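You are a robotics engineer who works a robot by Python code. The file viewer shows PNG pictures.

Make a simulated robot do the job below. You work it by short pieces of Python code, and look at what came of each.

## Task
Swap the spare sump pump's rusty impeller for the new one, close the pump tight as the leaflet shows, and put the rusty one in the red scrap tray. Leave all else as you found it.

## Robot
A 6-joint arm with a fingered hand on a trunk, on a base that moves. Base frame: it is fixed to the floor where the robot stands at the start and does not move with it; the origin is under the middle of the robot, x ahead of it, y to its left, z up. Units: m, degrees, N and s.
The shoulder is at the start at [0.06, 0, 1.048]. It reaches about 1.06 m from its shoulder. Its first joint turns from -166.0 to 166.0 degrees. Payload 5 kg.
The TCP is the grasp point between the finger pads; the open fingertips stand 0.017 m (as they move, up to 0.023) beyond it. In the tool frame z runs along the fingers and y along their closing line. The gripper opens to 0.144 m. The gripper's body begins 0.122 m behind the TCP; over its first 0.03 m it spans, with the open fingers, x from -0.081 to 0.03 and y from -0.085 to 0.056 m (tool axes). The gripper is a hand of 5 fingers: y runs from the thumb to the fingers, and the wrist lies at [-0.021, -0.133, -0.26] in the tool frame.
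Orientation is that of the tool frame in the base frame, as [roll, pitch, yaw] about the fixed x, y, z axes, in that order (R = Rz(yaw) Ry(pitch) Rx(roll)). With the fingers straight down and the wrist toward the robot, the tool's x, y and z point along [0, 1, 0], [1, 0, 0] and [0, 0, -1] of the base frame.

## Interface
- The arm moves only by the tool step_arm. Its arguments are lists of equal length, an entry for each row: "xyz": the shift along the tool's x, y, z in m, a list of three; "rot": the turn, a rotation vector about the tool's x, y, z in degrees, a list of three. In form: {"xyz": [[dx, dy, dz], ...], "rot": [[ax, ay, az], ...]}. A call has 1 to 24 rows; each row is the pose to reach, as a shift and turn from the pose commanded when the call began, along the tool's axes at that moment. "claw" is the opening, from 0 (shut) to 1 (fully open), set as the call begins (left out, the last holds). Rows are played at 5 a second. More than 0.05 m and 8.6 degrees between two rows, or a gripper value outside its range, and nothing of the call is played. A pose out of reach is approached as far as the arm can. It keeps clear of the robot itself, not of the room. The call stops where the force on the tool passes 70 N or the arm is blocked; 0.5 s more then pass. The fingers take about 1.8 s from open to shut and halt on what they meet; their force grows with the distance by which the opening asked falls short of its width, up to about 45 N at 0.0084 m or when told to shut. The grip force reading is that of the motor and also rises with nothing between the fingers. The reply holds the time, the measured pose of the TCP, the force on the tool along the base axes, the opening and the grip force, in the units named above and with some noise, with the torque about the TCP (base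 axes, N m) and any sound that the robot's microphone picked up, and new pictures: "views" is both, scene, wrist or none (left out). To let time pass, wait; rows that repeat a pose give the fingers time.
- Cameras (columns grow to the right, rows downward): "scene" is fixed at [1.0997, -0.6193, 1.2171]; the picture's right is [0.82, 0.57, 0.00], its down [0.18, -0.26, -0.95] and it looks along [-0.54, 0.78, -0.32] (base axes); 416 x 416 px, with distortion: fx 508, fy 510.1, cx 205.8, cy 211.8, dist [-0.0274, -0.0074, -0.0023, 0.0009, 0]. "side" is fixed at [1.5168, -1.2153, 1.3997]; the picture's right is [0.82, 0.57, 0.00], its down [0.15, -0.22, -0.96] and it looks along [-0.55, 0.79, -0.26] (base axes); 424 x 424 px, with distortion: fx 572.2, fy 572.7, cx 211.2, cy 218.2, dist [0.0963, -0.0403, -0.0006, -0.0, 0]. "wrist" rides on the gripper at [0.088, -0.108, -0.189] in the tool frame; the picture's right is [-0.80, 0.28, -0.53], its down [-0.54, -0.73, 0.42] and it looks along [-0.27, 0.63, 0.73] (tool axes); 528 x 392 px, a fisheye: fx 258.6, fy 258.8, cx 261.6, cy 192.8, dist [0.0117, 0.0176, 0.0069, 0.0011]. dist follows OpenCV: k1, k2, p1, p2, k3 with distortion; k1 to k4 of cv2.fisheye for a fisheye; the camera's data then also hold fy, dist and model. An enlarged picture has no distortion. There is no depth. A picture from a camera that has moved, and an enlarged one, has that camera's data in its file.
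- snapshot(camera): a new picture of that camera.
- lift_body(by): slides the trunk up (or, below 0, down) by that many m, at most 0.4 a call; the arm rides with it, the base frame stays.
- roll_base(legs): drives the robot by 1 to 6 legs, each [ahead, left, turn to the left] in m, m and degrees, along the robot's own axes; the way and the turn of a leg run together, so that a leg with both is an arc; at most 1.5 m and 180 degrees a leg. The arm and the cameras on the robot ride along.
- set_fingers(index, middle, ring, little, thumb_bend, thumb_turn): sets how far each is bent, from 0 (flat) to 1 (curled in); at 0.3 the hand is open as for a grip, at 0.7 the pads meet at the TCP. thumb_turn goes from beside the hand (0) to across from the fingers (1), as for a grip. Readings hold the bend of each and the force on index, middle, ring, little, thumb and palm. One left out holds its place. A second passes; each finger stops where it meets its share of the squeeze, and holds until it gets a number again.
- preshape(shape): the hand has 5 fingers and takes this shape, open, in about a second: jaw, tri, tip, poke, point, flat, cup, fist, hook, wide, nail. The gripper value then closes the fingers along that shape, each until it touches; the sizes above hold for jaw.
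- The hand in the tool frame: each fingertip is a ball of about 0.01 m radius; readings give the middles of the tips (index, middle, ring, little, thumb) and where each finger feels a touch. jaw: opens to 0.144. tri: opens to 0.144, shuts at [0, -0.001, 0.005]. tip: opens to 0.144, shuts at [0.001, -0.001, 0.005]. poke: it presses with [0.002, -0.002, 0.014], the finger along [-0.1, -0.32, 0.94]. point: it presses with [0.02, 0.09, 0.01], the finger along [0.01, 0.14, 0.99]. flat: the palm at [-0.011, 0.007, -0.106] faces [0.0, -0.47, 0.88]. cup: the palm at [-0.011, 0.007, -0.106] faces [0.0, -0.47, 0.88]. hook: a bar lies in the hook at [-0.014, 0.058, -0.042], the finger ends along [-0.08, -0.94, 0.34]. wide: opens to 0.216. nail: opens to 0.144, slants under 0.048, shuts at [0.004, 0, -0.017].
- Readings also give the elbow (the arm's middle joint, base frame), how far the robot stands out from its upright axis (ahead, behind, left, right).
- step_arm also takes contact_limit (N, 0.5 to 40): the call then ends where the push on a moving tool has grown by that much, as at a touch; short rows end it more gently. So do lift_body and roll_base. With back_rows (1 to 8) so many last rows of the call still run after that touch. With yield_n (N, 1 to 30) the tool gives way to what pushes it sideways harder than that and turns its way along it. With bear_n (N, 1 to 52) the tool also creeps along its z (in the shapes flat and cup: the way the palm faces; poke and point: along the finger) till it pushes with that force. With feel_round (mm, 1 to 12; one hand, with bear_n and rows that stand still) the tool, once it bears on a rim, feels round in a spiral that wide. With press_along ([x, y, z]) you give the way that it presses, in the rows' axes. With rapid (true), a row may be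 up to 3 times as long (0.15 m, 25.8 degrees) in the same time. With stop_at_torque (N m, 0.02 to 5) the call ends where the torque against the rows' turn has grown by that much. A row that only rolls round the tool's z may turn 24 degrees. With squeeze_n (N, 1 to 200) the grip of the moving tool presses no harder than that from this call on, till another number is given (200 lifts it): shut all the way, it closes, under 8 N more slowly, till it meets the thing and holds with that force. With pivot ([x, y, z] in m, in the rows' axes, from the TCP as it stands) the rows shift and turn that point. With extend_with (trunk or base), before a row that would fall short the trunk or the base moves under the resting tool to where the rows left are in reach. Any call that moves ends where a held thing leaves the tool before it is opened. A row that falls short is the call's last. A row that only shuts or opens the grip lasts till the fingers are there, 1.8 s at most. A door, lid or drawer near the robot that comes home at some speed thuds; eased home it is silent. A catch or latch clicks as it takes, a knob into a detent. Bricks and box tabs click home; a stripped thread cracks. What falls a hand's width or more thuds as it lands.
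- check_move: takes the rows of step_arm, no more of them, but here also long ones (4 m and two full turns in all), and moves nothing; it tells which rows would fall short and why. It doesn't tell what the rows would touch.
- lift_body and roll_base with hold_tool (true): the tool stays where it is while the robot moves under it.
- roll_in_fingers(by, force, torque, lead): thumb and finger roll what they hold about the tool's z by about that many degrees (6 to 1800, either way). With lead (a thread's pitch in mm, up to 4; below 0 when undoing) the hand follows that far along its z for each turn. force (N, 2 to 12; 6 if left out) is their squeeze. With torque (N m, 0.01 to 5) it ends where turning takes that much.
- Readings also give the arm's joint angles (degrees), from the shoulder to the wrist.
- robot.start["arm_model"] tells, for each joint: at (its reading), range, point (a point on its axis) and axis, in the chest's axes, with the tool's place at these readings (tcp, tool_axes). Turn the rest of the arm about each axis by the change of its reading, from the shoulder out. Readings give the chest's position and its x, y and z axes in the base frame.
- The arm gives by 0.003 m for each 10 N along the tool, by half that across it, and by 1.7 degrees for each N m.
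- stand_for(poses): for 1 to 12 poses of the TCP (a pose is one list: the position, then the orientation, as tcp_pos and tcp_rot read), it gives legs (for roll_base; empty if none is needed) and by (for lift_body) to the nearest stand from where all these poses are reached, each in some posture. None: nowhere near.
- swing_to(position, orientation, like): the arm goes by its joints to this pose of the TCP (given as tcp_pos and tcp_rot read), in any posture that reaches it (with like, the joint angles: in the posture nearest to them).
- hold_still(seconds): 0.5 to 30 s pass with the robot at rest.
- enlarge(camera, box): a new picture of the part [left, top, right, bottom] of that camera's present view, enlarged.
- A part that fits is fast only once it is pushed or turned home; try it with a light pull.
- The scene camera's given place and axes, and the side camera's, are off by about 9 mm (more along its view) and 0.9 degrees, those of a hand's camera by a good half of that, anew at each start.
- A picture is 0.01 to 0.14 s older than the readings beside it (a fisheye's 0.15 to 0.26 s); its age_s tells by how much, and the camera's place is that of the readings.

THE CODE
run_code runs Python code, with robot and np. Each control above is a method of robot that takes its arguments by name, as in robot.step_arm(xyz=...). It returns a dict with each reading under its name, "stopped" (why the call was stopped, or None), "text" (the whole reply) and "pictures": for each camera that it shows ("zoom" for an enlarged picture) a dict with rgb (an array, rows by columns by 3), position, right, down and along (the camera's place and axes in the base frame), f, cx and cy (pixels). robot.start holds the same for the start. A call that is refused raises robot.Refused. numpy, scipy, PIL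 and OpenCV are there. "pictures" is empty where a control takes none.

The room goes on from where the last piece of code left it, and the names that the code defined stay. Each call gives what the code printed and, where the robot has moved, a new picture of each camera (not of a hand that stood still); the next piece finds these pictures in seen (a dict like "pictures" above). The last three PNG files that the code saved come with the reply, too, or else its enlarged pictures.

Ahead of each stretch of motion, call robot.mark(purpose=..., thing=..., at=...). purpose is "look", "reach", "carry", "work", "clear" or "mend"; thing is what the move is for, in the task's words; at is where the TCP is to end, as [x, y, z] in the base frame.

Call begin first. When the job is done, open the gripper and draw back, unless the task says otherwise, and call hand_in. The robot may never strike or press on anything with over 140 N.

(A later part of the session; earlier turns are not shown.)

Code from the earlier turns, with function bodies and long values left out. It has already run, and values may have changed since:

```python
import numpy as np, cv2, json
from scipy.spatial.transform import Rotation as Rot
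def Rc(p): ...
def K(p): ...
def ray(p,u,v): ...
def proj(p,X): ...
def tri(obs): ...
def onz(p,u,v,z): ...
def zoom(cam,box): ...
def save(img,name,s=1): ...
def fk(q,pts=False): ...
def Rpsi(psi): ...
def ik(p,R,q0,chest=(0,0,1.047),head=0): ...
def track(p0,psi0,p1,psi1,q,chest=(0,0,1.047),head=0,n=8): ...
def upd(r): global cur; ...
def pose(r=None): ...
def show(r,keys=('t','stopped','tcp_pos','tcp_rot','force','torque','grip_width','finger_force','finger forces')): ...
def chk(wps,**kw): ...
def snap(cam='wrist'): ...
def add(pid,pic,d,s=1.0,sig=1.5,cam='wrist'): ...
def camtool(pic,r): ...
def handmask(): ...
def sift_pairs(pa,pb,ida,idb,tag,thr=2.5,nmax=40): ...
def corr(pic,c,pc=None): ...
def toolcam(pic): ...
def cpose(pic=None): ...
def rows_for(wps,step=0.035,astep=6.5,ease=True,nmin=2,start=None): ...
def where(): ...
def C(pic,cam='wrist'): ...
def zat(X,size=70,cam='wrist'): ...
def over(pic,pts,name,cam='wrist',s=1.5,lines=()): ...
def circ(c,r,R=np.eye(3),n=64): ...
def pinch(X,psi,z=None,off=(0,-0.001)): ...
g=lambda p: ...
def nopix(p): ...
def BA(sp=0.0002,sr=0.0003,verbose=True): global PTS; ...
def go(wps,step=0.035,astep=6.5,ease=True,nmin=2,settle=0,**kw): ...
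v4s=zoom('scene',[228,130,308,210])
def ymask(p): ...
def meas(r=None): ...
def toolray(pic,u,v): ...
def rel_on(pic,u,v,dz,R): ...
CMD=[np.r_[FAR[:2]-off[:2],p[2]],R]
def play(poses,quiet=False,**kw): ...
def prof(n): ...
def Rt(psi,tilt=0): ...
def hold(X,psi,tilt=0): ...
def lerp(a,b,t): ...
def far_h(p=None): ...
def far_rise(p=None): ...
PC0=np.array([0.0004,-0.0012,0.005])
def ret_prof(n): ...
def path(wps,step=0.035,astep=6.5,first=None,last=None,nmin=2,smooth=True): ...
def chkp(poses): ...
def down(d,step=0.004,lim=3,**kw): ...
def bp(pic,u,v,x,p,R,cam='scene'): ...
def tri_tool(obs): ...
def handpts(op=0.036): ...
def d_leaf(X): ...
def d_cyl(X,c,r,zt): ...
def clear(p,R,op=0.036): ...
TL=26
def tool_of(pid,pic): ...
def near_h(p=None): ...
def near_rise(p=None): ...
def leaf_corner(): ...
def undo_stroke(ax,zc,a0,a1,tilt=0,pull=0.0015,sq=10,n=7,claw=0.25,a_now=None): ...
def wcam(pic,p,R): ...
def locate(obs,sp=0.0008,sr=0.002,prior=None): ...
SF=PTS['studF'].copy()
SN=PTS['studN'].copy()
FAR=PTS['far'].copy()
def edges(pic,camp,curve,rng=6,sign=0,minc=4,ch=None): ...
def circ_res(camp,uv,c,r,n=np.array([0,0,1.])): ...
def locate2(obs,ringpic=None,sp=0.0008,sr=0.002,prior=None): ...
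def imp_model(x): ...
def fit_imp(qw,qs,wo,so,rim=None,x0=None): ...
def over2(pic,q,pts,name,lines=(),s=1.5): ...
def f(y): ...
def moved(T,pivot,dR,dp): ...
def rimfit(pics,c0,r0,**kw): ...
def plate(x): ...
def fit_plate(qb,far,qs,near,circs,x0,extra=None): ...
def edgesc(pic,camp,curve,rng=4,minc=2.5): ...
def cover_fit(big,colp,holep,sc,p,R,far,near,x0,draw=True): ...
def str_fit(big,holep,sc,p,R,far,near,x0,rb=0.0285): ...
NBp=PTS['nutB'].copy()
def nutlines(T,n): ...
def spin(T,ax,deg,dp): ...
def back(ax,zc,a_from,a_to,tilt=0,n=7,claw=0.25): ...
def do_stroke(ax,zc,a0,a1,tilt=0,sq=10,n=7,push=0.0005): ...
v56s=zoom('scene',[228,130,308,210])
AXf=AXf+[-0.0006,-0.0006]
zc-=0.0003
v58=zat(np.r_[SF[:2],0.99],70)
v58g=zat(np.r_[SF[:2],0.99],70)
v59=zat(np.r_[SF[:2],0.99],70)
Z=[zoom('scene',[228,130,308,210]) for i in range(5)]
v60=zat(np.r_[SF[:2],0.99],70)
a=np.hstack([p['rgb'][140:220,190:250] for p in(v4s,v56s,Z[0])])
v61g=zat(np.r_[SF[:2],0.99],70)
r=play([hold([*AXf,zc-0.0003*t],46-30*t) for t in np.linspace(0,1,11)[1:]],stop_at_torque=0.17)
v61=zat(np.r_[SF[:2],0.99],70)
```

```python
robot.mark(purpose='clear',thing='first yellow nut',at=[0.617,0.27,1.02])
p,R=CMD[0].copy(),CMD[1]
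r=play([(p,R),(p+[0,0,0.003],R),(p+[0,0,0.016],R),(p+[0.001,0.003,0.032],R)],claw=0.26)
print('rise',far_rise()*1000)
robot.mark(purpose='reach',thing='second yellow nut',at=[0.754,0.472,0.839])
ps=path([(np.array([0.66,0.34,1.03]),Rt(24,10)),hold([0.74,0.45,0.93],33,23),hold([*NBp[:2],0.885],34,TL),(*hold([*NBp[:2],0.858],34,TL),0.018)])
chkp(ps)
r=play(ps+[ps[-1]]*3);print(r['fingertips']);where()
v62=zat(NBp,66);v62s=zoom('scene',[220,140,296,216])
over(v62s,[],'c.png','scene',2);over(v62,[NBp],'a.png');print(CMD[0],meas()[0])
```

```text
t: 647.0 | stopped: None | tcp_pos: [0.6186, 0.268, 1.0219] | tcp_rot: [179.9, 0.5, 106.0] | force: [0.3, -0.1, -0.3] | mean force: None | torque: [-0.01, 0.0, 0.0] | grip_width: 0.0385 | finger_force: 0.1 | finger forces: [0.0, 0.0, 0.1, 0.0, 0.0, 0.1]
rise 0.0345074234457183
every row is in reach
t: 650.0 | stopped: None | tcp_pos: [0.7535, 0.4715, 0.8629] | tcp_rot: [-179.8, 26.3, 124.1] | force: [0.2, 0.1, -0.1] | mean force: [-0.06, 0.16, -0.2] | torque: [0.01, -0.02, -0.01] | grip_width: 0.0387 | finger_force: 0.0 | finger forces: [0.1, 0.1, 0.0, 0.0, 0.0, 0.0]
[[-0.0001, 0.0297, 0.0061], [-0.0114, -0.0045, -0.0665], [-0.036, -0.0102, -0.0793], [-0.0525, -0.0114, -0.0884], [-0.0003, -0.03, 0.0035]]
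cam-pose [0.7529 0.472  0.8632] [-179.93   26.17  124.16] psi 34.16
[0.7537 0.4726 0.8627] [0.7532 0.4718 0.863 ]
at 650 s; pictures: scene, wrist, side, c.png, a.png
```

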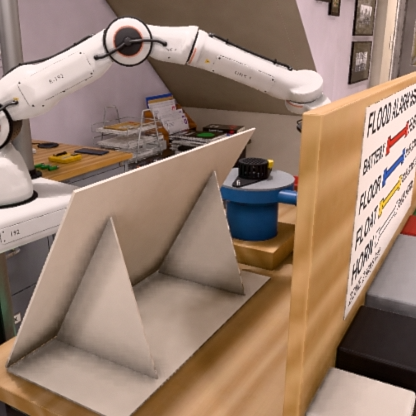

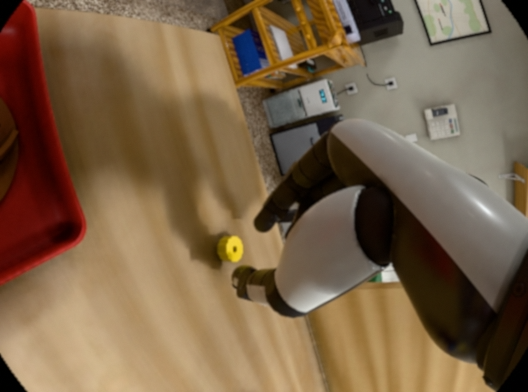

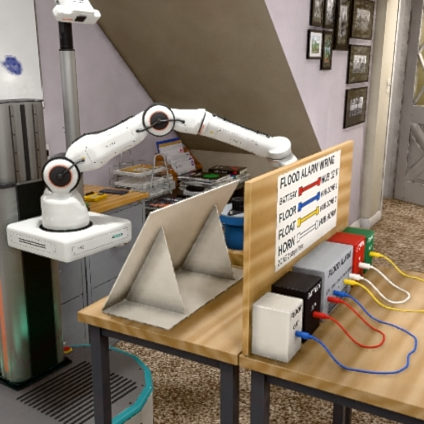

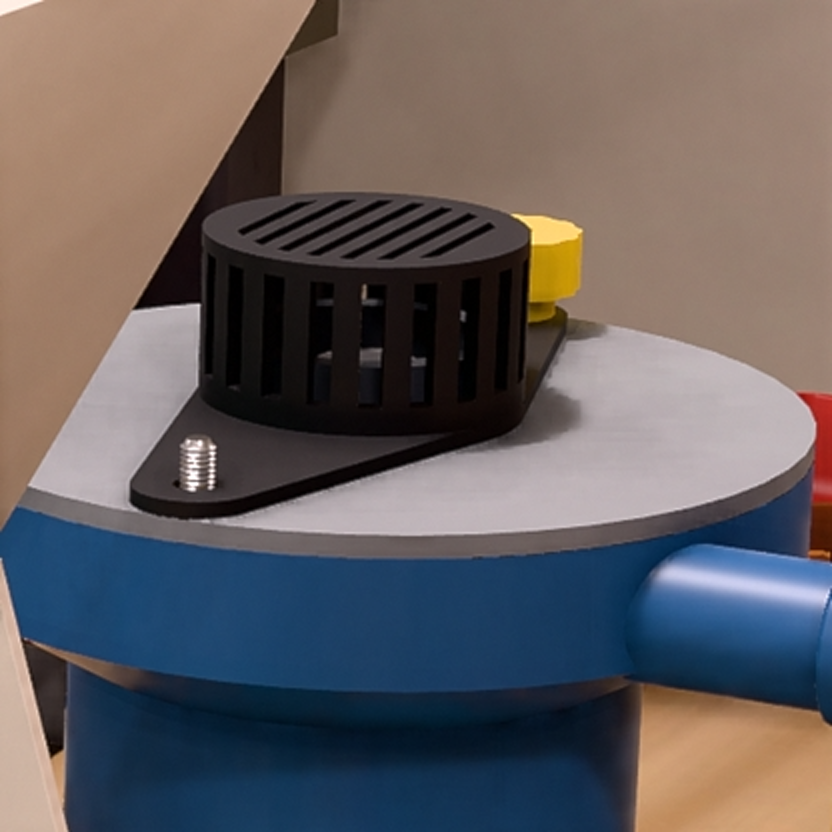

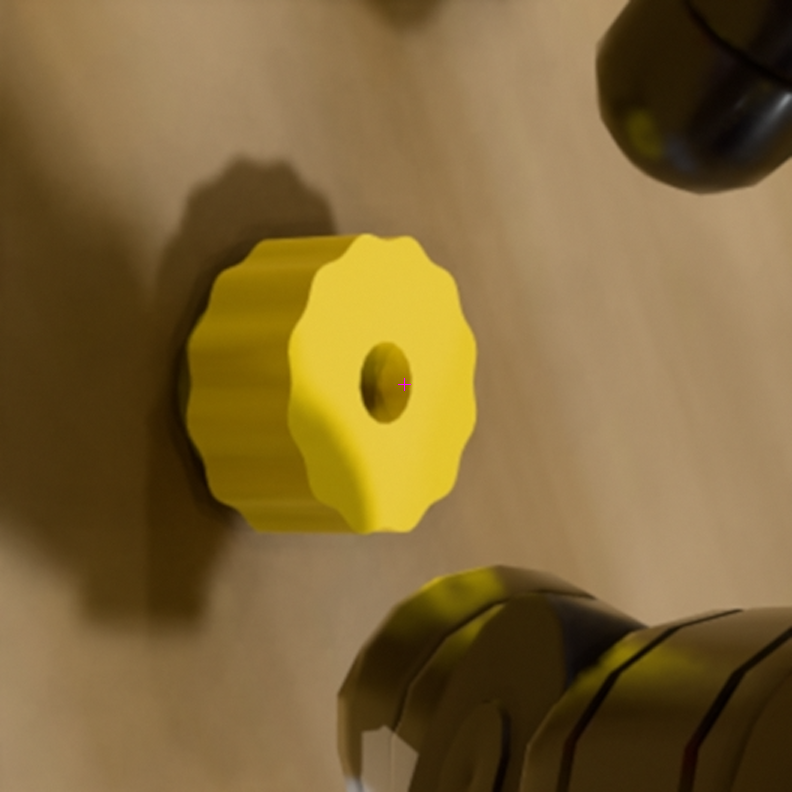

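```python
p,R=locate([(v62,NBp,386,383,1)],sp=0.001);print(p, CMD[0]);CMD[0],CMD[1]=p,R
robot.mark(purpose='reach',thing='second yellow nut',at=hold([*NBp[:2],0.8338],34,TL)[0].round(4).tolist())
r=play([hold([*NBp[:2],0.852],34,TL),hold([*NBp[:2],0.846],34,TL),hold([*NBp[:2],0.839],34,TL),hold([*NBp[:2],0.8338],34,TL),hold([*NBp[:2],0.8338],34,TL)],contact_limit=2.5,claw=0.235)
print(np.array(r['fingertips']).round(4))
v63=zat(NBp,110)
```

```text
locate dp [ 0.0008 -0.0003  0.001 ] dr [-0. -0.  0.] res [ 0.2 -0. ]
[0.754  0.4715 0.864 ] [0.7537 0.4726 0.8627]
t: 651.9 | stopped: stopped in row 5: the force on the tool changed by as much as was asked; the commanded pose now lies on the row's line, as far along as the tool got | tcp_pos: [0.7547, 0.4732, 0.8373] | tcp_rot: [-179.9, 26.4, 124.2] | force: [0.2, -0.4, 0.2] | mean force: None | torque: [-0.02, 0.02, -0.05] | grip_width: 0.0352 | finger_force: 0.1 | finger forces: [0.0, 0.0, 0.0, 0.1, 1.2, 0.0]
[[-0.0007  0.027   0.0055]
 [-0.0114 -0.0045 -0.0665]
 [-0.036  -0.0102 -0.0793]
 [-0.0525 -0.0114 -0.0884]
 [-0.0001 -0.0283  0.0042]]
at 652 s; pictures: scene, wrist, side, 823_zoom.png
```

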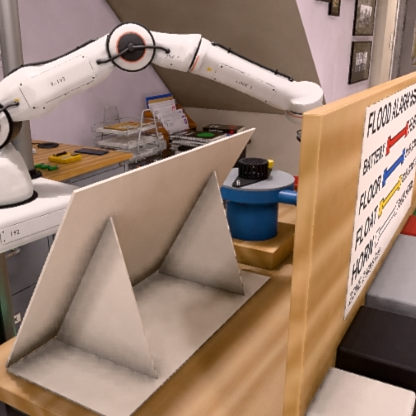

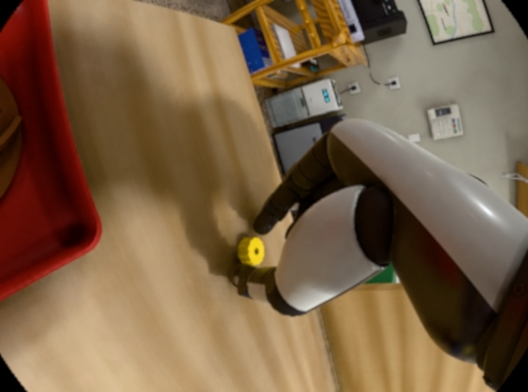

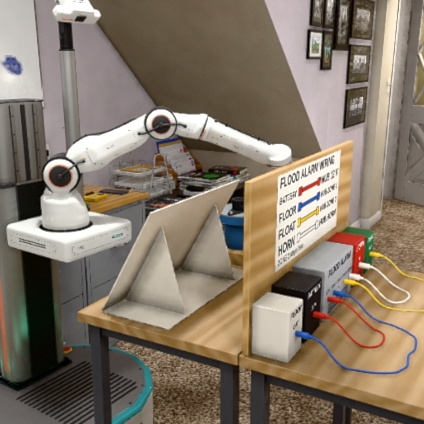

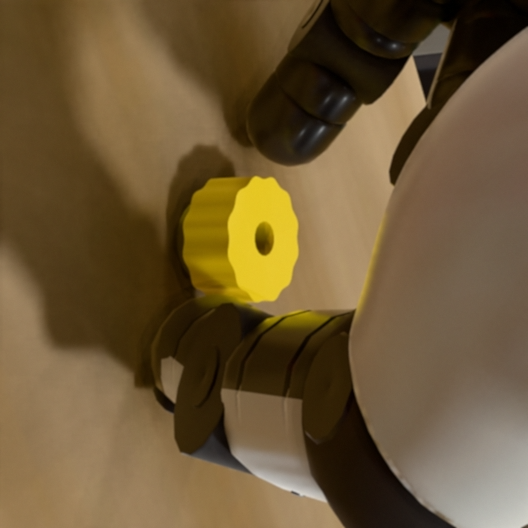

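```python
print('CMD',CMD[0],CMD[0]+CMD[1]@PC0)
p,R=locate([(v63,NBp,264*1.5,238.5*1.5,1)],sp=0.001);print(p,p+R@PC0, Rot.from_matrix(R).as_euler('xyz',degrees=True))
print('nut top in tool',R.T@(NBp-p), 'nut top -5mm',R.T@(NBp-[0,0,0.005]-p))
print(onz(wcam(v63,*meas()),264,238.5,0.8382))
```

```text
CMD [0.7556 0.4738 0.8378] [0.7556 0.4716 0.8332]
locate dp [ 0.0001 -0.0008  0.0005] dr [-0.  0.  0.] res [0.1 0.1]
[0.7556 0.473  0.8384] [0.7557 0.4708 0.8337] [-179.9239   26.334   124.1739]
nut top in tool [-0.0009 -0.003   0.0007] nut top -5mm [ 0.0014 -0.003   0.0051]
[0.7529 0.4716 0.8382]
at 652 s; pictures: none, as the robot has not moved
```

```python
CMD[0],CMD[1]=p,R
G=hold([*NBp[:2],0.8341],34,TL)
r=play([G]*3,claw=0,squeeze_n=10)
print(np.array(r['fingertips']).round(4)[[0,4]])
v64=zat(NBp,110)
```

```text
t: 653.0 | stopped: None | tcp_pos: [0.7526, 0.4723, 0.8374] | tcp_rot: [-179.9, 26.4, 124.1] | force: [-0.4, 0.4, 0.3] | mean force: [-0.28, 0.46, 0.25] | torque: [0.0, -0.03, 0.03] | grip_width: 0.0217 | finger_force: 9.8 | finger forces: [4.0, 0.0, 0.1, 0.0, 3.9, 0.0]
[[ 0.0008  0.02    0.0059]
 [-0.0004 -0.0213  0.0039]]
at 653 s; pictures: scene, wrist, side, 829_zoom.png
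```

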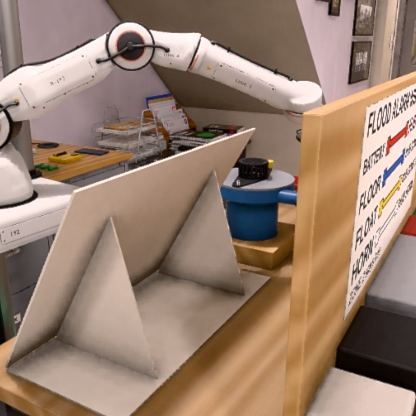

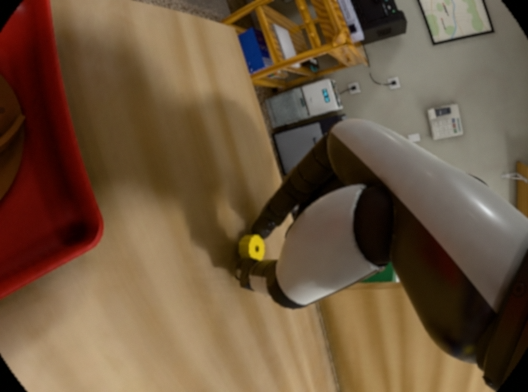

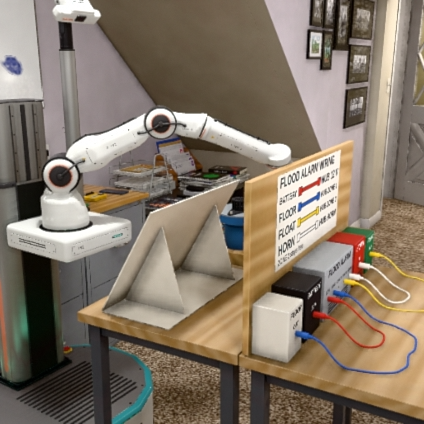

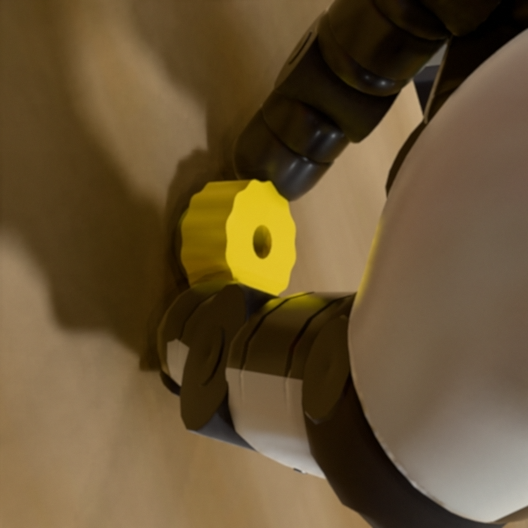

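```python
Tn=onz(wcam(v64,*CMD),262,241.5,0.8382);print('nut top',Tn,'tool',CMD[1].T@(Tn-CMD[0]))
NT=CMD[1].T@(Tn-CMD[0])
wps=[(*hold([*NBp[:2],0.86],34,TL),0.015),(*hold([0.750,0.455,0.94],34,TL),0.035),(*hold([0.705,0.31,1.035],34,TL),0.04),(*hold([0.640,0.160,1.045],33,TL),0.035),(*hold([*SN[:2],1.025],34,TL),0.015),(*hold([*SN[:2],1.002],34,TL),0.010)]
P=path(wps)
for p_,R_ in P: print((p_+R_@PC0).round(3),np.round(clear(p_,R_,0.022),3))
print(len(P))
```

```text
nut top [0.754  0.4716 0.8382] tool [-0.0007 -0.0003  0.001 ]
[0.754 0.47  0.842] [0.343 0.211 0.166]
[0.754 0.47  0.856] [0.344 0.215 0.17 ]
[0.753 0.466 0.884] [0.341 0.218 0.174]
[0.751 0.459 0.917] [0.338 0.222 0.168]
[0.747 0.446 0.946] [0.326 0.21  0.154]
[0.738 0.415 0.966] [0.296 0.177 0.124]
[0.728 0.384 0.987] [0.263 0.146 0.097]
[0.718 0.353 1.007] [0.231 0.117 0.071]
[0.709 0.322 1.027] [0.201 0.091 0.059]
[0.697 0.291 1.036] [0.171 0.063 0.055]
[0.684 0.261 1.038] [0.141 0.037 0.057]
[0.67 0.23 1.04] [0.112 0.027 0.058]
[0.657 0.2   1.042] [0.087 0.029 0.06 ]
[0.644 0.169 1.044] [0.061 0.033 0.062]
[0.637 0.152 1.039] [0.048 0.03  0.057]
[0.633 0.141 1.031] [0.039 0.027 0.048]
[0.63  0.133 1.023] [0.031 0.026 0.04 ]
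[0.63  0.133 1.013] [0.027 0.02  0.03 ]
[0.63  0.133 1.005] [0.024 0.015 0.023]
[0.63  0.133 1.002] [0.023 0.013 0.019]
20
at 653 s; pictures: none, as the robot has not moved
```

```python
robot.mark(purpose='carry',thing='second yellow nut onto the near stud',at=hold([*SN[:2],0.988],34,TL)[0].round(4).tolist())
r=play(P+[P[-1]]*3)
v65=zat(SN+[0,0,0.012],110)
s65=zoom('scene',[205,140,275,210])
w65=snap('wrist')
print(leaf_corner())
save(v65['rgb'],'a.png');save(s65['rgb'],'b.png')
```

```text
t: 658.3 | stopped: None | tcp_pos: [0.6281, 0.1348, 1.0064] | tcp_rot: [-179.6, 25.8, 124.1] | force: [0.1, -0.4, -0.2] | mean force: [-0.09, 0.0, 0.08] | torque: [0.02, -0.02, 0.0] | grip_width: 0.0212 | finger_force: 9.5 | finger forces: [8.3, 0.0, 0.0, 0.0, 8.3, 0.1]
[0 0]
at 658 s; pictures: scene, wrist, side, a.png, b.png
```

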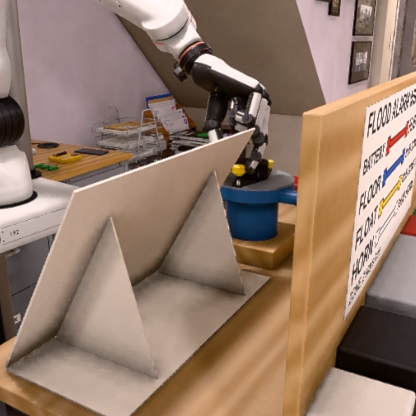

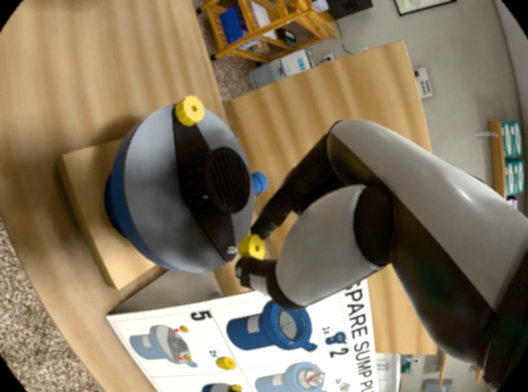

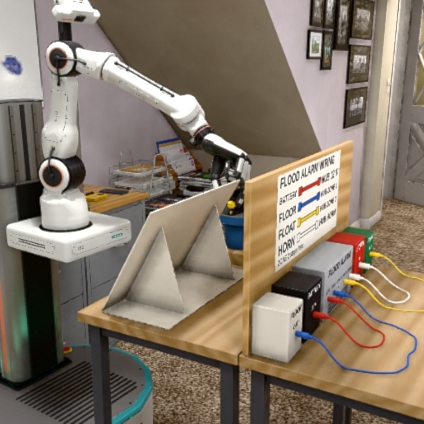

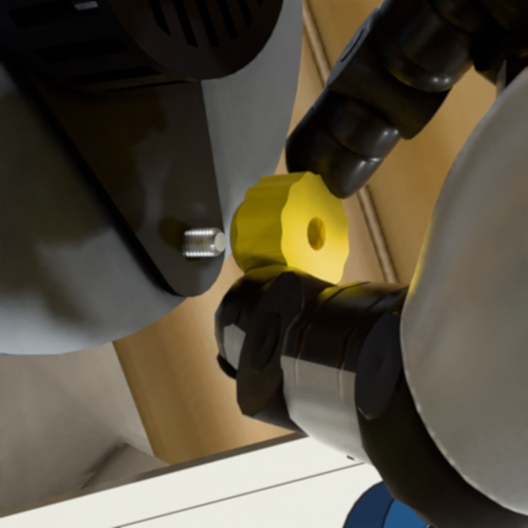

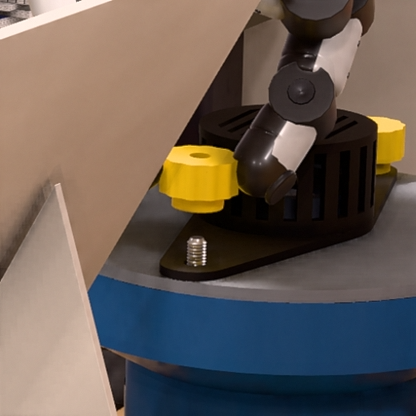

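```python
print('SN in scene',proj(C(s65,'scene'),SN))
p,R=locate([(v65,SN,219*1.5,243*1.5,1),(w65,FAR,190*1.5,109*1.5,1.0)],sp=0.001);print(p,CMD[0])
T,e=tri([(wcam(v65,p,R),316.5,233),(C(s65,'scene'),200,155.5)]);print('T',T,e,'tool',R.T@(T-p))
S,e=tri([(wcam(v65,p,R),219,243),(C(s65,'scene'),197,239)]);print('S',S,e)
def ov(pic,pc,lines,name,s=2,box=None):
    im=cv2.resize(np.ascontiguousarray(pic['rgb']),None,fx=s,fy=s,interpolation=cv2.INTER_CUBIC)
    for Ln in lines:
        uv=(proj(pc,Ln)+.5)*s-.5;cv2.polylines(im,[(uv*16).astype(np.int32)],False,(255,0,255),1,cv2.LINE_AA,4)
    if box: im=im[box[1]*s:box[3]*s,box[0]*s:box[2]*s]
    save(im,name)
I3=np.eye(3)
L=nutlines(T,np.array([0,0,1.]))+[circ(S,0.003,I3)]
ov(v65,wcam(v65,p,R),L,'a.png',4,[170,140,380,320]);ov(s65,C(s65,'scene'),L,'b.png',5,[130,120,270,280])
```

```text
SN in scene [[196.7628 237.3795]]
locate dp [ 0.0014 -0.0003  0.001 ] dr [ 0.09  0.01 -0.1 ] res [-0.6  0.1  3.9 -0.2]
[0.6297 0.1353 1.0079] [0.6301 0.1352 1.0067]
T [0.6305 0.1341 1.0067] [0.0005, 0.0005] tool [-0.0008 -0.      0.0016]
S [0.6305 0.1328 0.9808] [0.0001, 0.0001]
at 658 s; pictures: a.png, b.png
```

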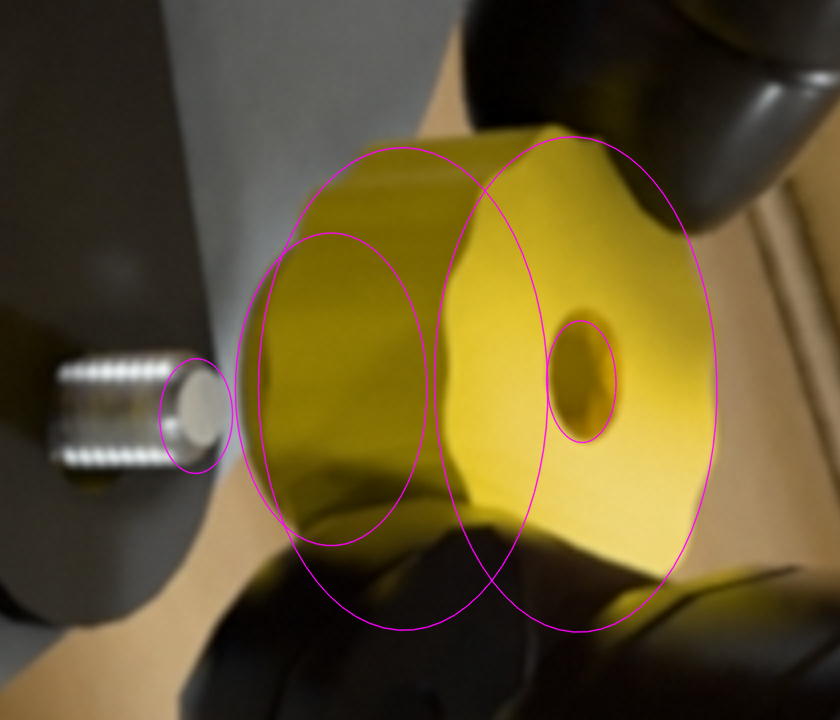

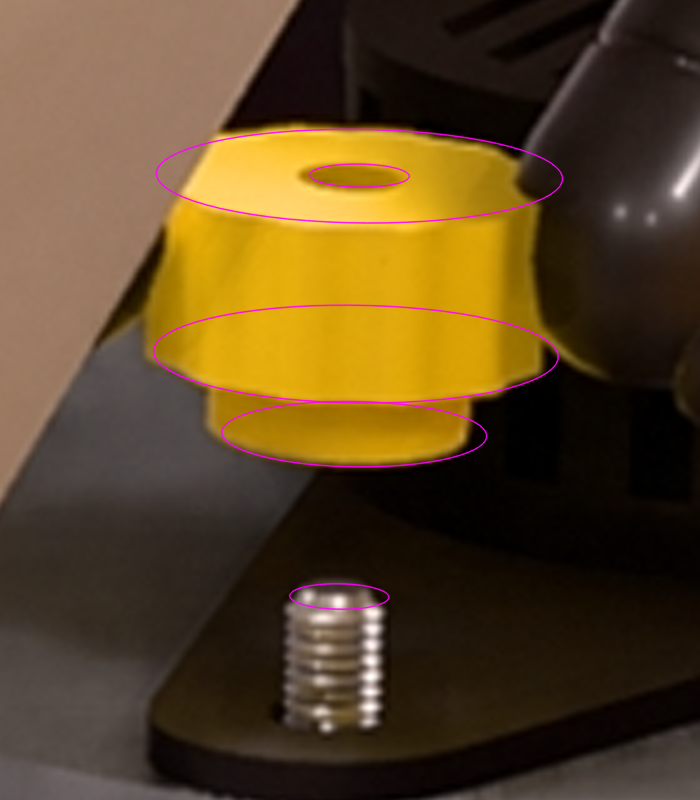

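```python
n=np.array([0,0,1.])+0.04*np.array([0.82,0.57,0])+0.015*np.array([0.57,-0.82,0]);n/=np.linalg.norm(n)
dR=Rot.align_vectors([[0,0,1]],[n])[0].as_matrix()
T0=T+0.0001*np.array([0.82,0.57,0])
base=(CMD[0].copy(),CMD[1].copy())
# nut top in the commanded frame
NT=R.T@(T0-p); Tc=base[0]+base[1]@NT
print('Tc',Tc,'meas T',T0)
dxy=np.r_[(S-T0)[:2],0]
rows=[moved(base,Tc,Rot.from_rotvec(Rot.from_matrix(dR).as_rotvec()*f).as_matrix(),dxy*f+[0,0,-dz]) for f,dz in [(0.6,0.002),(1,0.005),(1,0.008),(1,0.0105),(1,0.0125),(1,0.0136),(1,0.0136),(1,0.0136)]]
print([np.round(clear(*q,0.022),3) for q in rows[-1:]])
r=play(rows,contact_limit=2.5)
AXc=(Tc+dxy)[:2];print('AXc',AXc)
v66=zat(SN+[0,0,0.006],110);s66=zoom('scene',[205,140,275,210])
print('rise',near_rise())
save(v66['rgb'],'a.png');save(s66['rgb'],'b.png')
```

```text
Tc [0.6309 0.1341 1.0055] meas T [0.6306 0.1342 1.0067]
[array([0.02 , 0.006, 0.006])]
t: 660.1 | stopped: None | tcp_pos: [0.629, 0.135, 0.9933] | tcp_rot: [177.5, 26.8, 122.8] | force: [0.3, -1.1, 1.0] | mean force: [0.17, -1.48, 1.45] | torque: [-0.02, 0.01, 0.0] | grip_width: 0.0208 | finger_force: 10.4 | finger forces: [8.1, 0.0, 0.0, 0.0, 8.8, 0.1]
AXc [0.6309 0.1327]
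rise 0.0038227762803234454
at 660 s; pictures: scene, wrist, side, a.png, b.png
```

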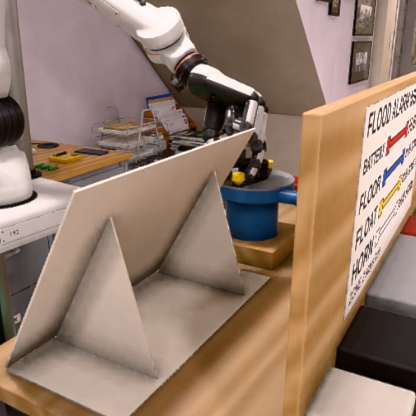

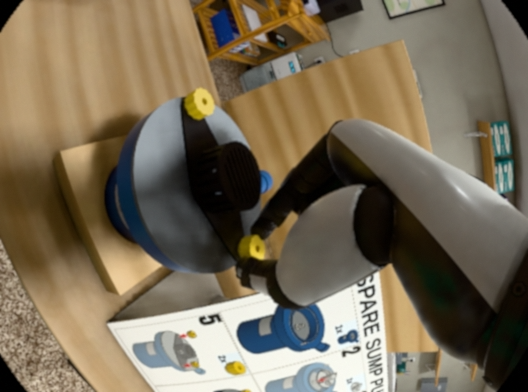

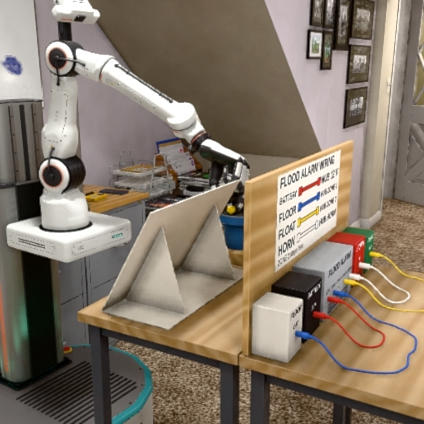

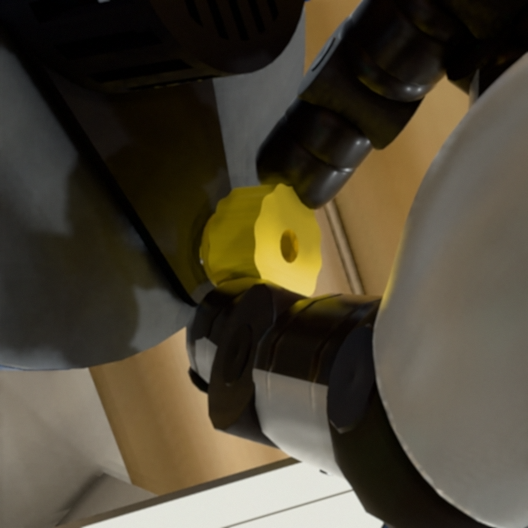

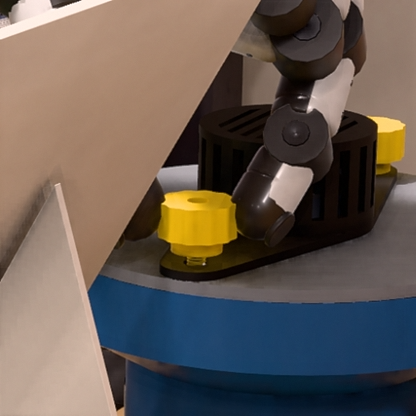

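```python
robot.mark(purpose='work',thing='second yellow nut: screw it down on the near stud',at=CMD[0].round(4).tolist())
B0=(CMD[0].copy(),CMD[1].copy())
rows=[spin(B0,AXc,-53*t,[0,-0.0002*min(1,3*t),-0.0004*t]) for t in prof(8)]
print([np.round(clear(*q,0.022),3).tolist() for q in rows])
cl=min(clear(*q,0.022)[0] for q in rows)
if cl>0.004:
    r=play(rows+[rows[-1]])
    s67=zoom('scene',[205,140,275,210]);v67=zat(SN+[0,0,0.006],110)
    print('rise',near_rise(),leaf_corner())
    save(v67['rgb'],'a.png');save(s67['rgb'],'b.png')
```

```text
[[0.019, 0.008, 0.006], [0.018, 0.013, 0.006], [0.017, 0.018, 0.006], [0.018, 0.023, 0.006], [0.017, 0.021, 0.006], [0.013, 0.016, 0.006], [0.011, 0.012, 0.006], [0.009, 0.009, 0.006]]
t: 662.3 | stopped: None | tcp_pos: [0.631, 0.1353, 0.9921] | tcp_rot: [177.4, 26.9, 69.9] | force: [1.6, 0.4, 1.1] | mean force: None | torque: [0.04, -0.03, -0.05] | grip_width: 0.0206 | finger_force: 9.7 | finger forces: [9.5, 0.0, 0.0, 0.0, 8.2, 0.0]
rise 0.0038128601995164823 [0 0]
at 662 s; pictures: scene, wrist, side, a.png, b.png
```

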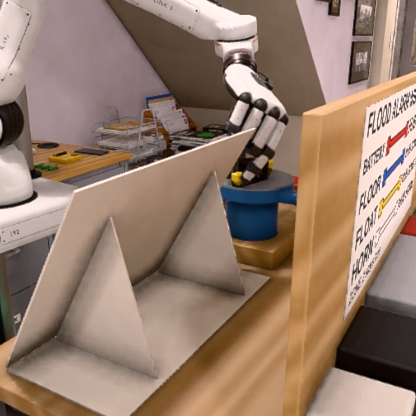

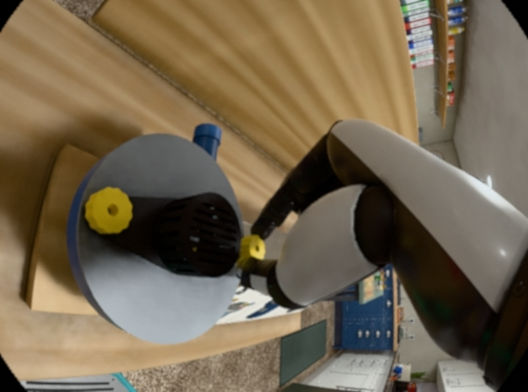

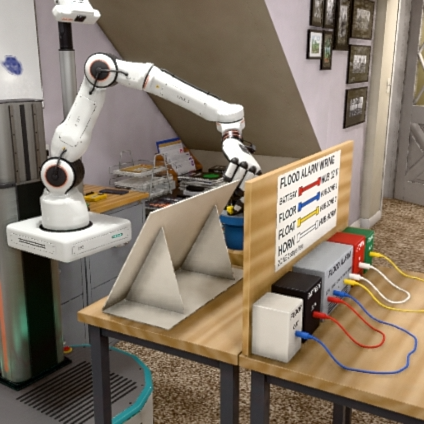

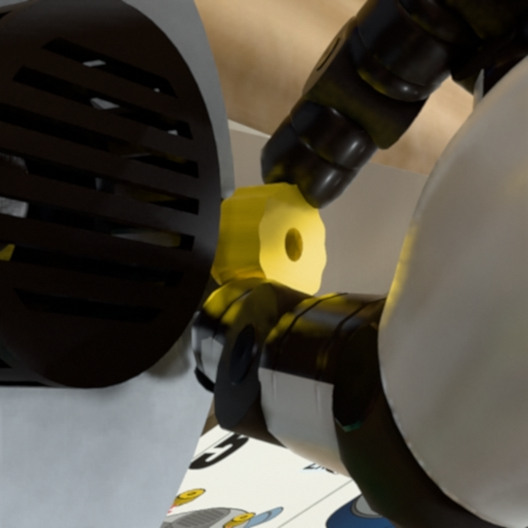

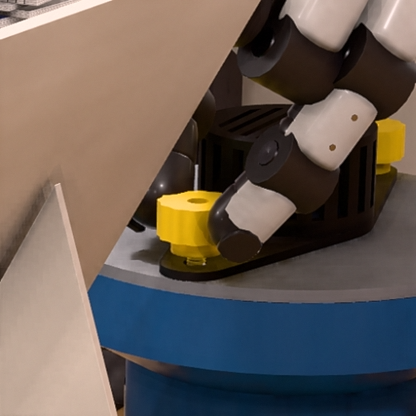

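```python
CMD[0]=CMD[0]+np.array([-0.0004,0.0001,0.0012])
AX=np.array([0.6305,0.1324]);rise=0.0037
def zc_of(rise): return max(0.9891+rise-0.005,0.9850)
r=back(AX,zc_of(rise),-19,34,TL,n=9,claw=0.24)
print('rise',near_rise())
for i in range(3):
    r=do_stroke(AX,zc_of(rise),34,-20,TL,sq=10,n=8,push=0.0003)
    if r['stopped']: break
    r=back(AX,zc_of(rise-0.00015),-20,34,TL,n=9,claw=0.24)
    rise=near_rise();print('rise',round(rise*1000,2),r['stopped'],r['finger forces'],leaf_corner())
    if r['stopped']: break
s68=zoom('scene',[205,140,275,210]);v68=zat(SN+[0,0,0.006],110)
save(v68['rgb'],'a.png');save(s68['rgb'],'b.png')
```

```text
rise 0.0037683649651262855
668.0 None grip 0.017 9.7 mid [ 0.0001 -0.0024  0.0052] F [0.8, -0.7, 0.3] Tz 0.04 [0.6324, 0.1344, 0.9894] rise 3.64 None [0.0, 0.0, 0.1, 0.0, 0.0, 0.0] [0 0]
673.6 None grip 0.0219 10.3 mid [ 0.0006 -0.0025  0.0048] F [3.7, -0.3, 0.4] Tz -0.01 [0.6325, 0.1334, 0.9898] rise 3.45 None [0.0, 0.0, 0.0, 0.0, 0.0, 0.1] [0 0]
680.0 None grip 0.0206 9.9 mid [ 0.0002 -0.0018  0.0044] F [1.3, -0.5, 2.0] Tz 0.03 [0.6317, 0.1341, 0.9905] rise 3.36 None [0.1, 0.1, 0.0, 0.1, 0.1, 0.0] [0 0]
at 682 s; pictures: scene, wrist, side, a.png, b.png
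```

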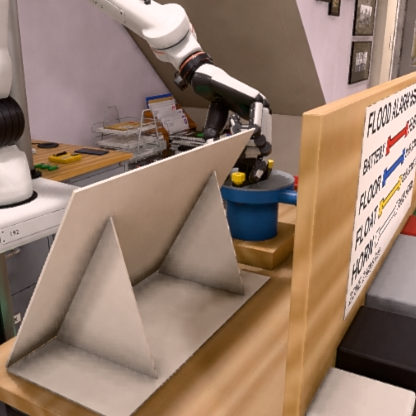

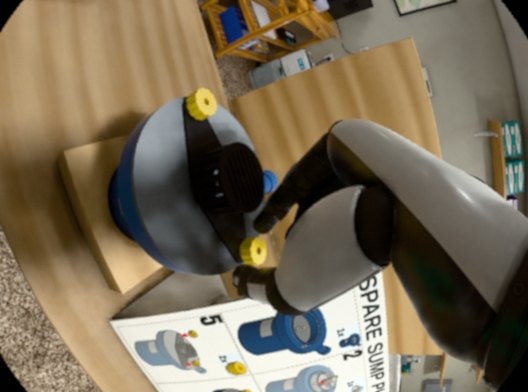

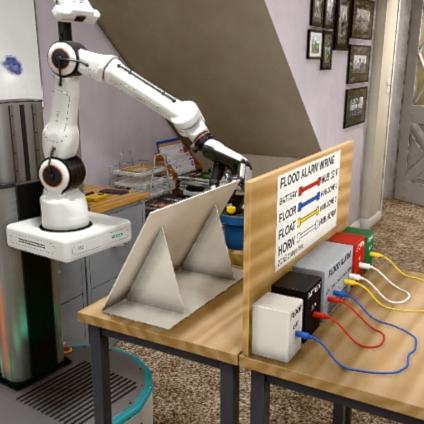

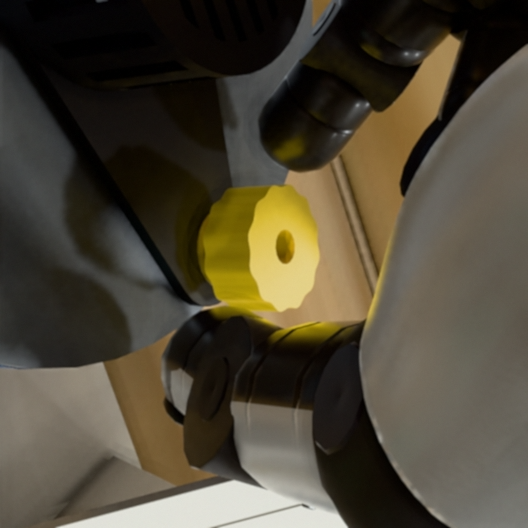

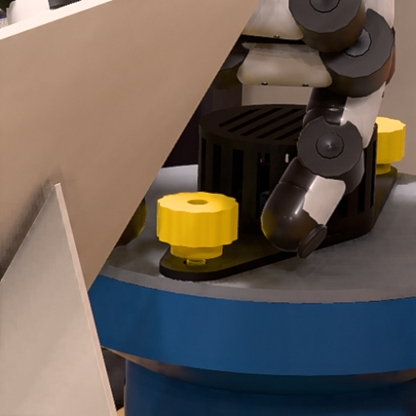

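```python
def run_strokes(k,stop=0.0003):
    global rise
    for i in range(k):
        if rise<stop: break
        r=do_stroke(AX,zc_of(rise),34,-20,TL,sq=10,n=8,push=0.0002)
        if r['stopped']: print('STOP');break
        r=back(AX,zc_of(rise-0.00015),-20,34,TL,n=9,claw=0.24)
        rise=near_rise();lc=leaf_corner();print('rise',round(rise*1000,2),r['stopped'],r['finger forces'],lc)
        if r['stopped'] or abs(lc).max()>1 or max(r['finger forces'])>1.5: break
run_strokes(11)
s69=zoom('scene',[205,140,275,210]);v69=zat(SN+[0,0,0.006],110)
save(v69['rgb'],'a.png');save(s69['rgb'],'b.png')
```

```text
685.9 None grip 0.0213 10.2 mid [ 0.0005 -0.0032  0.0044] F [1.4, -2.4, 0.5] Tz 0.01 [0.633, 0.1354, 0.9898] rise 3.22 None [0.0, 0.0, 0.1, 0.0, 0.0, 0.0] [0 0]
691.2 None grip 0.0194 10.1 mid [ 0.0004 -0.0013  0.0051] F [0.4, -1.1, -0.7] Tz 0.01 [0.6321, 0.1343, 0.9907] rise 3.04 None [0.0, 0.1, 0.0, 0.0, 0.0, 0.0] [0 0]
697.1 None grip 0.0156 10.1 mid [ 0.0007 -0.0018  0.0055] F [0.9, -1.0, 2.0] Tz -0.01 [0.6324, 0.1349, 0.9891] rise 2.97 None [0.1, 0.1, 0.0, 0.0, 0.1, 0.1] [0 0]
703.5 None grip 0.0186 10.4 mid [ 0.0001 -0.0023  0.0048] F [0.2, 1.5, 0.5] Tz 0.01 [0.6316, 0.1351, 0.9906] rise 2.81 None [0.0, 0.0, 0.1, 0.0, 0.0, 0.0] [0 0]
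709.5 None grip 0.0225 4.2 mid [ 0.0009 -0.003   0.0049] F [2.0, -0.7, 0.0] Tz -0.02 [0.6317, 0.1344, 0.9888] rise 2.66 None [0.0, 0.0, 0.0, 0.0, 0.0, 0.0] [0 0]
715.3 None grip 0.0201 10.0 mid [ 0.0001 -0.002   0.0043] F [1.5, 1.1, 0.4] Tz 0.02 [0.6318, 0.1331, 0.9893] rise 2.59 None [0.0, 0.1, 0.0, 0.0, 0.0, 0.1] [0 0]
721.8 None grip 0.021 8.2 mid [ 0.0009 -0.0019  0.0046] F [1.2, -0.4, 1.9] Tz 0.02 [0.6325, 0.1356, 0.9898] rise 2.43 None [0.1, 0.1, 0.1, 0.0, 0.0, 0.1] [0 0]
728.4 None grip 0.0235 9.5 mid [ 0.0001 -0.0025  0.0047] F [2.0, 0.0, 1.9] Tz 0.04 [0.6326, 0.1358, 0.9883] rise 2.28 None [0.0, 0.1, 0.0, 0.0, 0.0, 0.0] [0 0]
734.3 None grip 0.0201 10.0 mid [ 0.001  -0.0028  0.005 ] F [3.9, -1.0, 0.0] Tz 0.06 [0.6326, 0.1346, 0.9891] rise 2.19 None [0.1, 0.0, 0.1, 0.1, 0.0, 0.1] [0 0]
740.5 None grip 0.0226 6.4 mid [ 0.0006 -0.0022  0.0044] F [1.2, 0.4, 0.1] Tz -0.02 [0.6319, 0.1344, 0.9879] rise 2.07 None [0.0, 0.0, 0.1, 0.0, 0.1, 0.0] [0 0]
746.5 None grip 0.0221 10.2 mid [ 0.0003 -0.0017  0.0046] F [2.1, -0.9, 1.9] Tz 0.02 [0.6318, 0.135, 0.9887] rise 1.92 None [0.0, 0.1, 0.1, 0.0, 0.0, 0.0] [0 0]
at 749 s; pictures: scene, wrist, side, a.png, b.png
```

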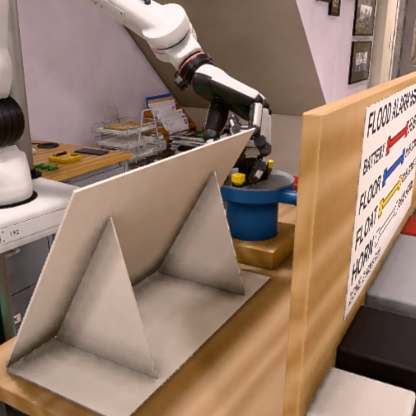

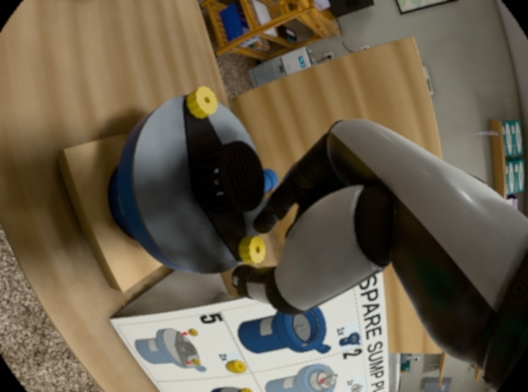

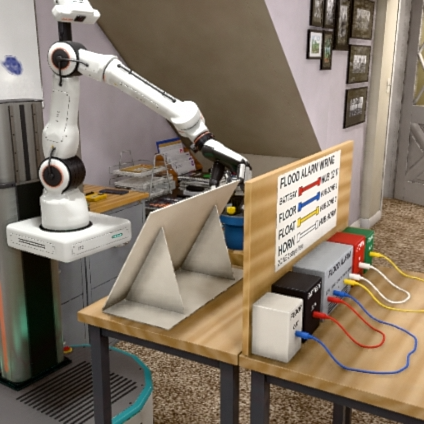

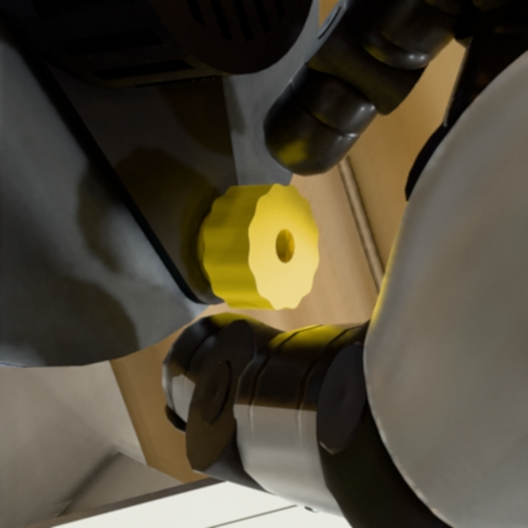

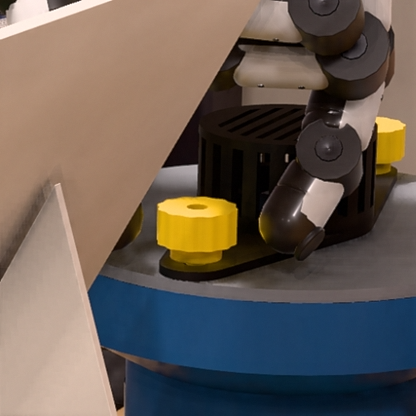

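```python
run_strokes(14,stop=0.0003)
s70=zoom('scene',[205,140,275,210]);v70=zat(SN+[0,0,0.006],110)
save(v70['rgb'],'a.png');save(s70['rgb'],'b.png')
```

```text
753.0 None grip 0.0202 10.3 mid [ 0.0004 -0.0019  0.0046] F [0.9, -2.6, 2.0] Tz 0.07 [0.6321, 0.1339, 0.9896] rise 1.81 None [0.0, 0.0, 0.1, 0.1, 0.1, 0.0] [0 0]
758.9 None grip 0.0196 9.8 mid [ 0.0007 -0.0022  0.005 ] F [4.2, 1.6, -0.3] Tz 0.04 [0.6323, 0.1363, 0.9884] rise 1.65 None [0.0, 0.0, 0.0, 0.1, 0.0, 0.0] [0 0]
764.8 None grip 0.0191 6.3 mid [ 0.0009 -0.0025  0.0046] F [3.9, -0.2, 0.9] Tz 0.03 [0.6327, 0.1359, 0.9886] rise 1.52 None [0.0, 0.0, 0.0, 0.1, 0.0, 0.0] [0 0]
770.7 None grip 0.0206 9.6 mid [ 0.0002 -0.0031  0.0042] F [3.1, -2.2, 2.3] Tz 0.03 [0.631, 0.1353, 0.9884] rise 1.38 None [0.0, 0.0, 0.0, 0.0, 0.0, 0.0] [0 0]
777.6 None grip 0.0207 10.3 mid [ 0.0003 -0.0022  0.0046] F [1.9, -1.1, 1.0] Tz 0.01 [0.6319, 0.1352, 0.9884] rise 1.26 None [0.0, 0.0, 0.0, 0.0, 0.1, 0.1] [0 0]
783.5 None grip 0.0191 6.8 mid [ 0.0008 -0.0025  0.005 ] F [1.9, 0.5, 3.0] Tz 0.03 [0.6332, 0.1361, 0.9879] rise 1.06 None [0.1, 0.1, 0.0, 0.1, 0.0, 0.1] [0 0]
789.1 None grip 0.0195 10.4 mid [ 0.0009 -0.0025  0.0044] F [3.9, -1.6, -0.6] Tz 0.01 [0.6328, 0.1358, 0.9867] rise 0.96 None [0.0, 0.0, 0.0, 0.1, 0.0, 0.0] [0 0]
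795.2 None grip 0.0229 10.0 mid [ 0.0007 -0.0025  0.0044] F [4.8, -1.2, 0.5] Tz 0.03 [0.6334, 0.1327, 0.9876] rise 0.85 None [0.0, 0.0, 0.0, 0.1, 0.0, 0.0] [0 0]
801.0 None grip 0.0193 8.3 mid [ 0.0005 -0.0032  0.0053] F [5.5, 2.0, -0.2] Tz 0.02 [0.6328, 0.1359, 0.9878] rise 0.67 None [0.0, 0.0, 0.0, 0.0, 0.1, 0.0] [0 0]
807.2 None grip 0.0205 10.3 mid [ 0.0008 -0.0023  0.0053] F [3.9, -1.4, 0.1] Tz -0.01 [0.6337, 0.1344, 0.9883] rise 0.53 None [0.0, 0.0, 0.0, 0.0, 0.0, 0.0] [0 0]
812.9 None grip 0.0189 9.6 mid [ 0.0002 -0.0023  0.0049] F [4.3, -0.6, 0.8] Tz 0.07 [0.6322, 0.1349, 0.9877] rise 0.47 None [0.0, 0.0, 0.0, 0.0, 0.1, 0.0] [0 0]
818.6 None grip 0.0212 9.8 mid [ 0.0008 -0.002   0.0039] F [3.6, 0.5, -0.2] Tz 0.06 [0.6318, 0.135, 0.9888] rise 0.31 None [0.0, 0.1, 0.0, 0.0, 0.0, 0.0] [0 0]
824.9 None grip 0.02 10.1 mid [ 0.0009 -0.002   0.0042] F [1.5, -1.4, 0.0] Tz 0.06 [0.6315, 0.1341, 0.9881] rise 0.18 None [0.1, 0.0, 0.0, 0.1, 0.1, 0.1] [0 0]
at 827 s; pictures: scene, wrist, side, a.png, b.png
```

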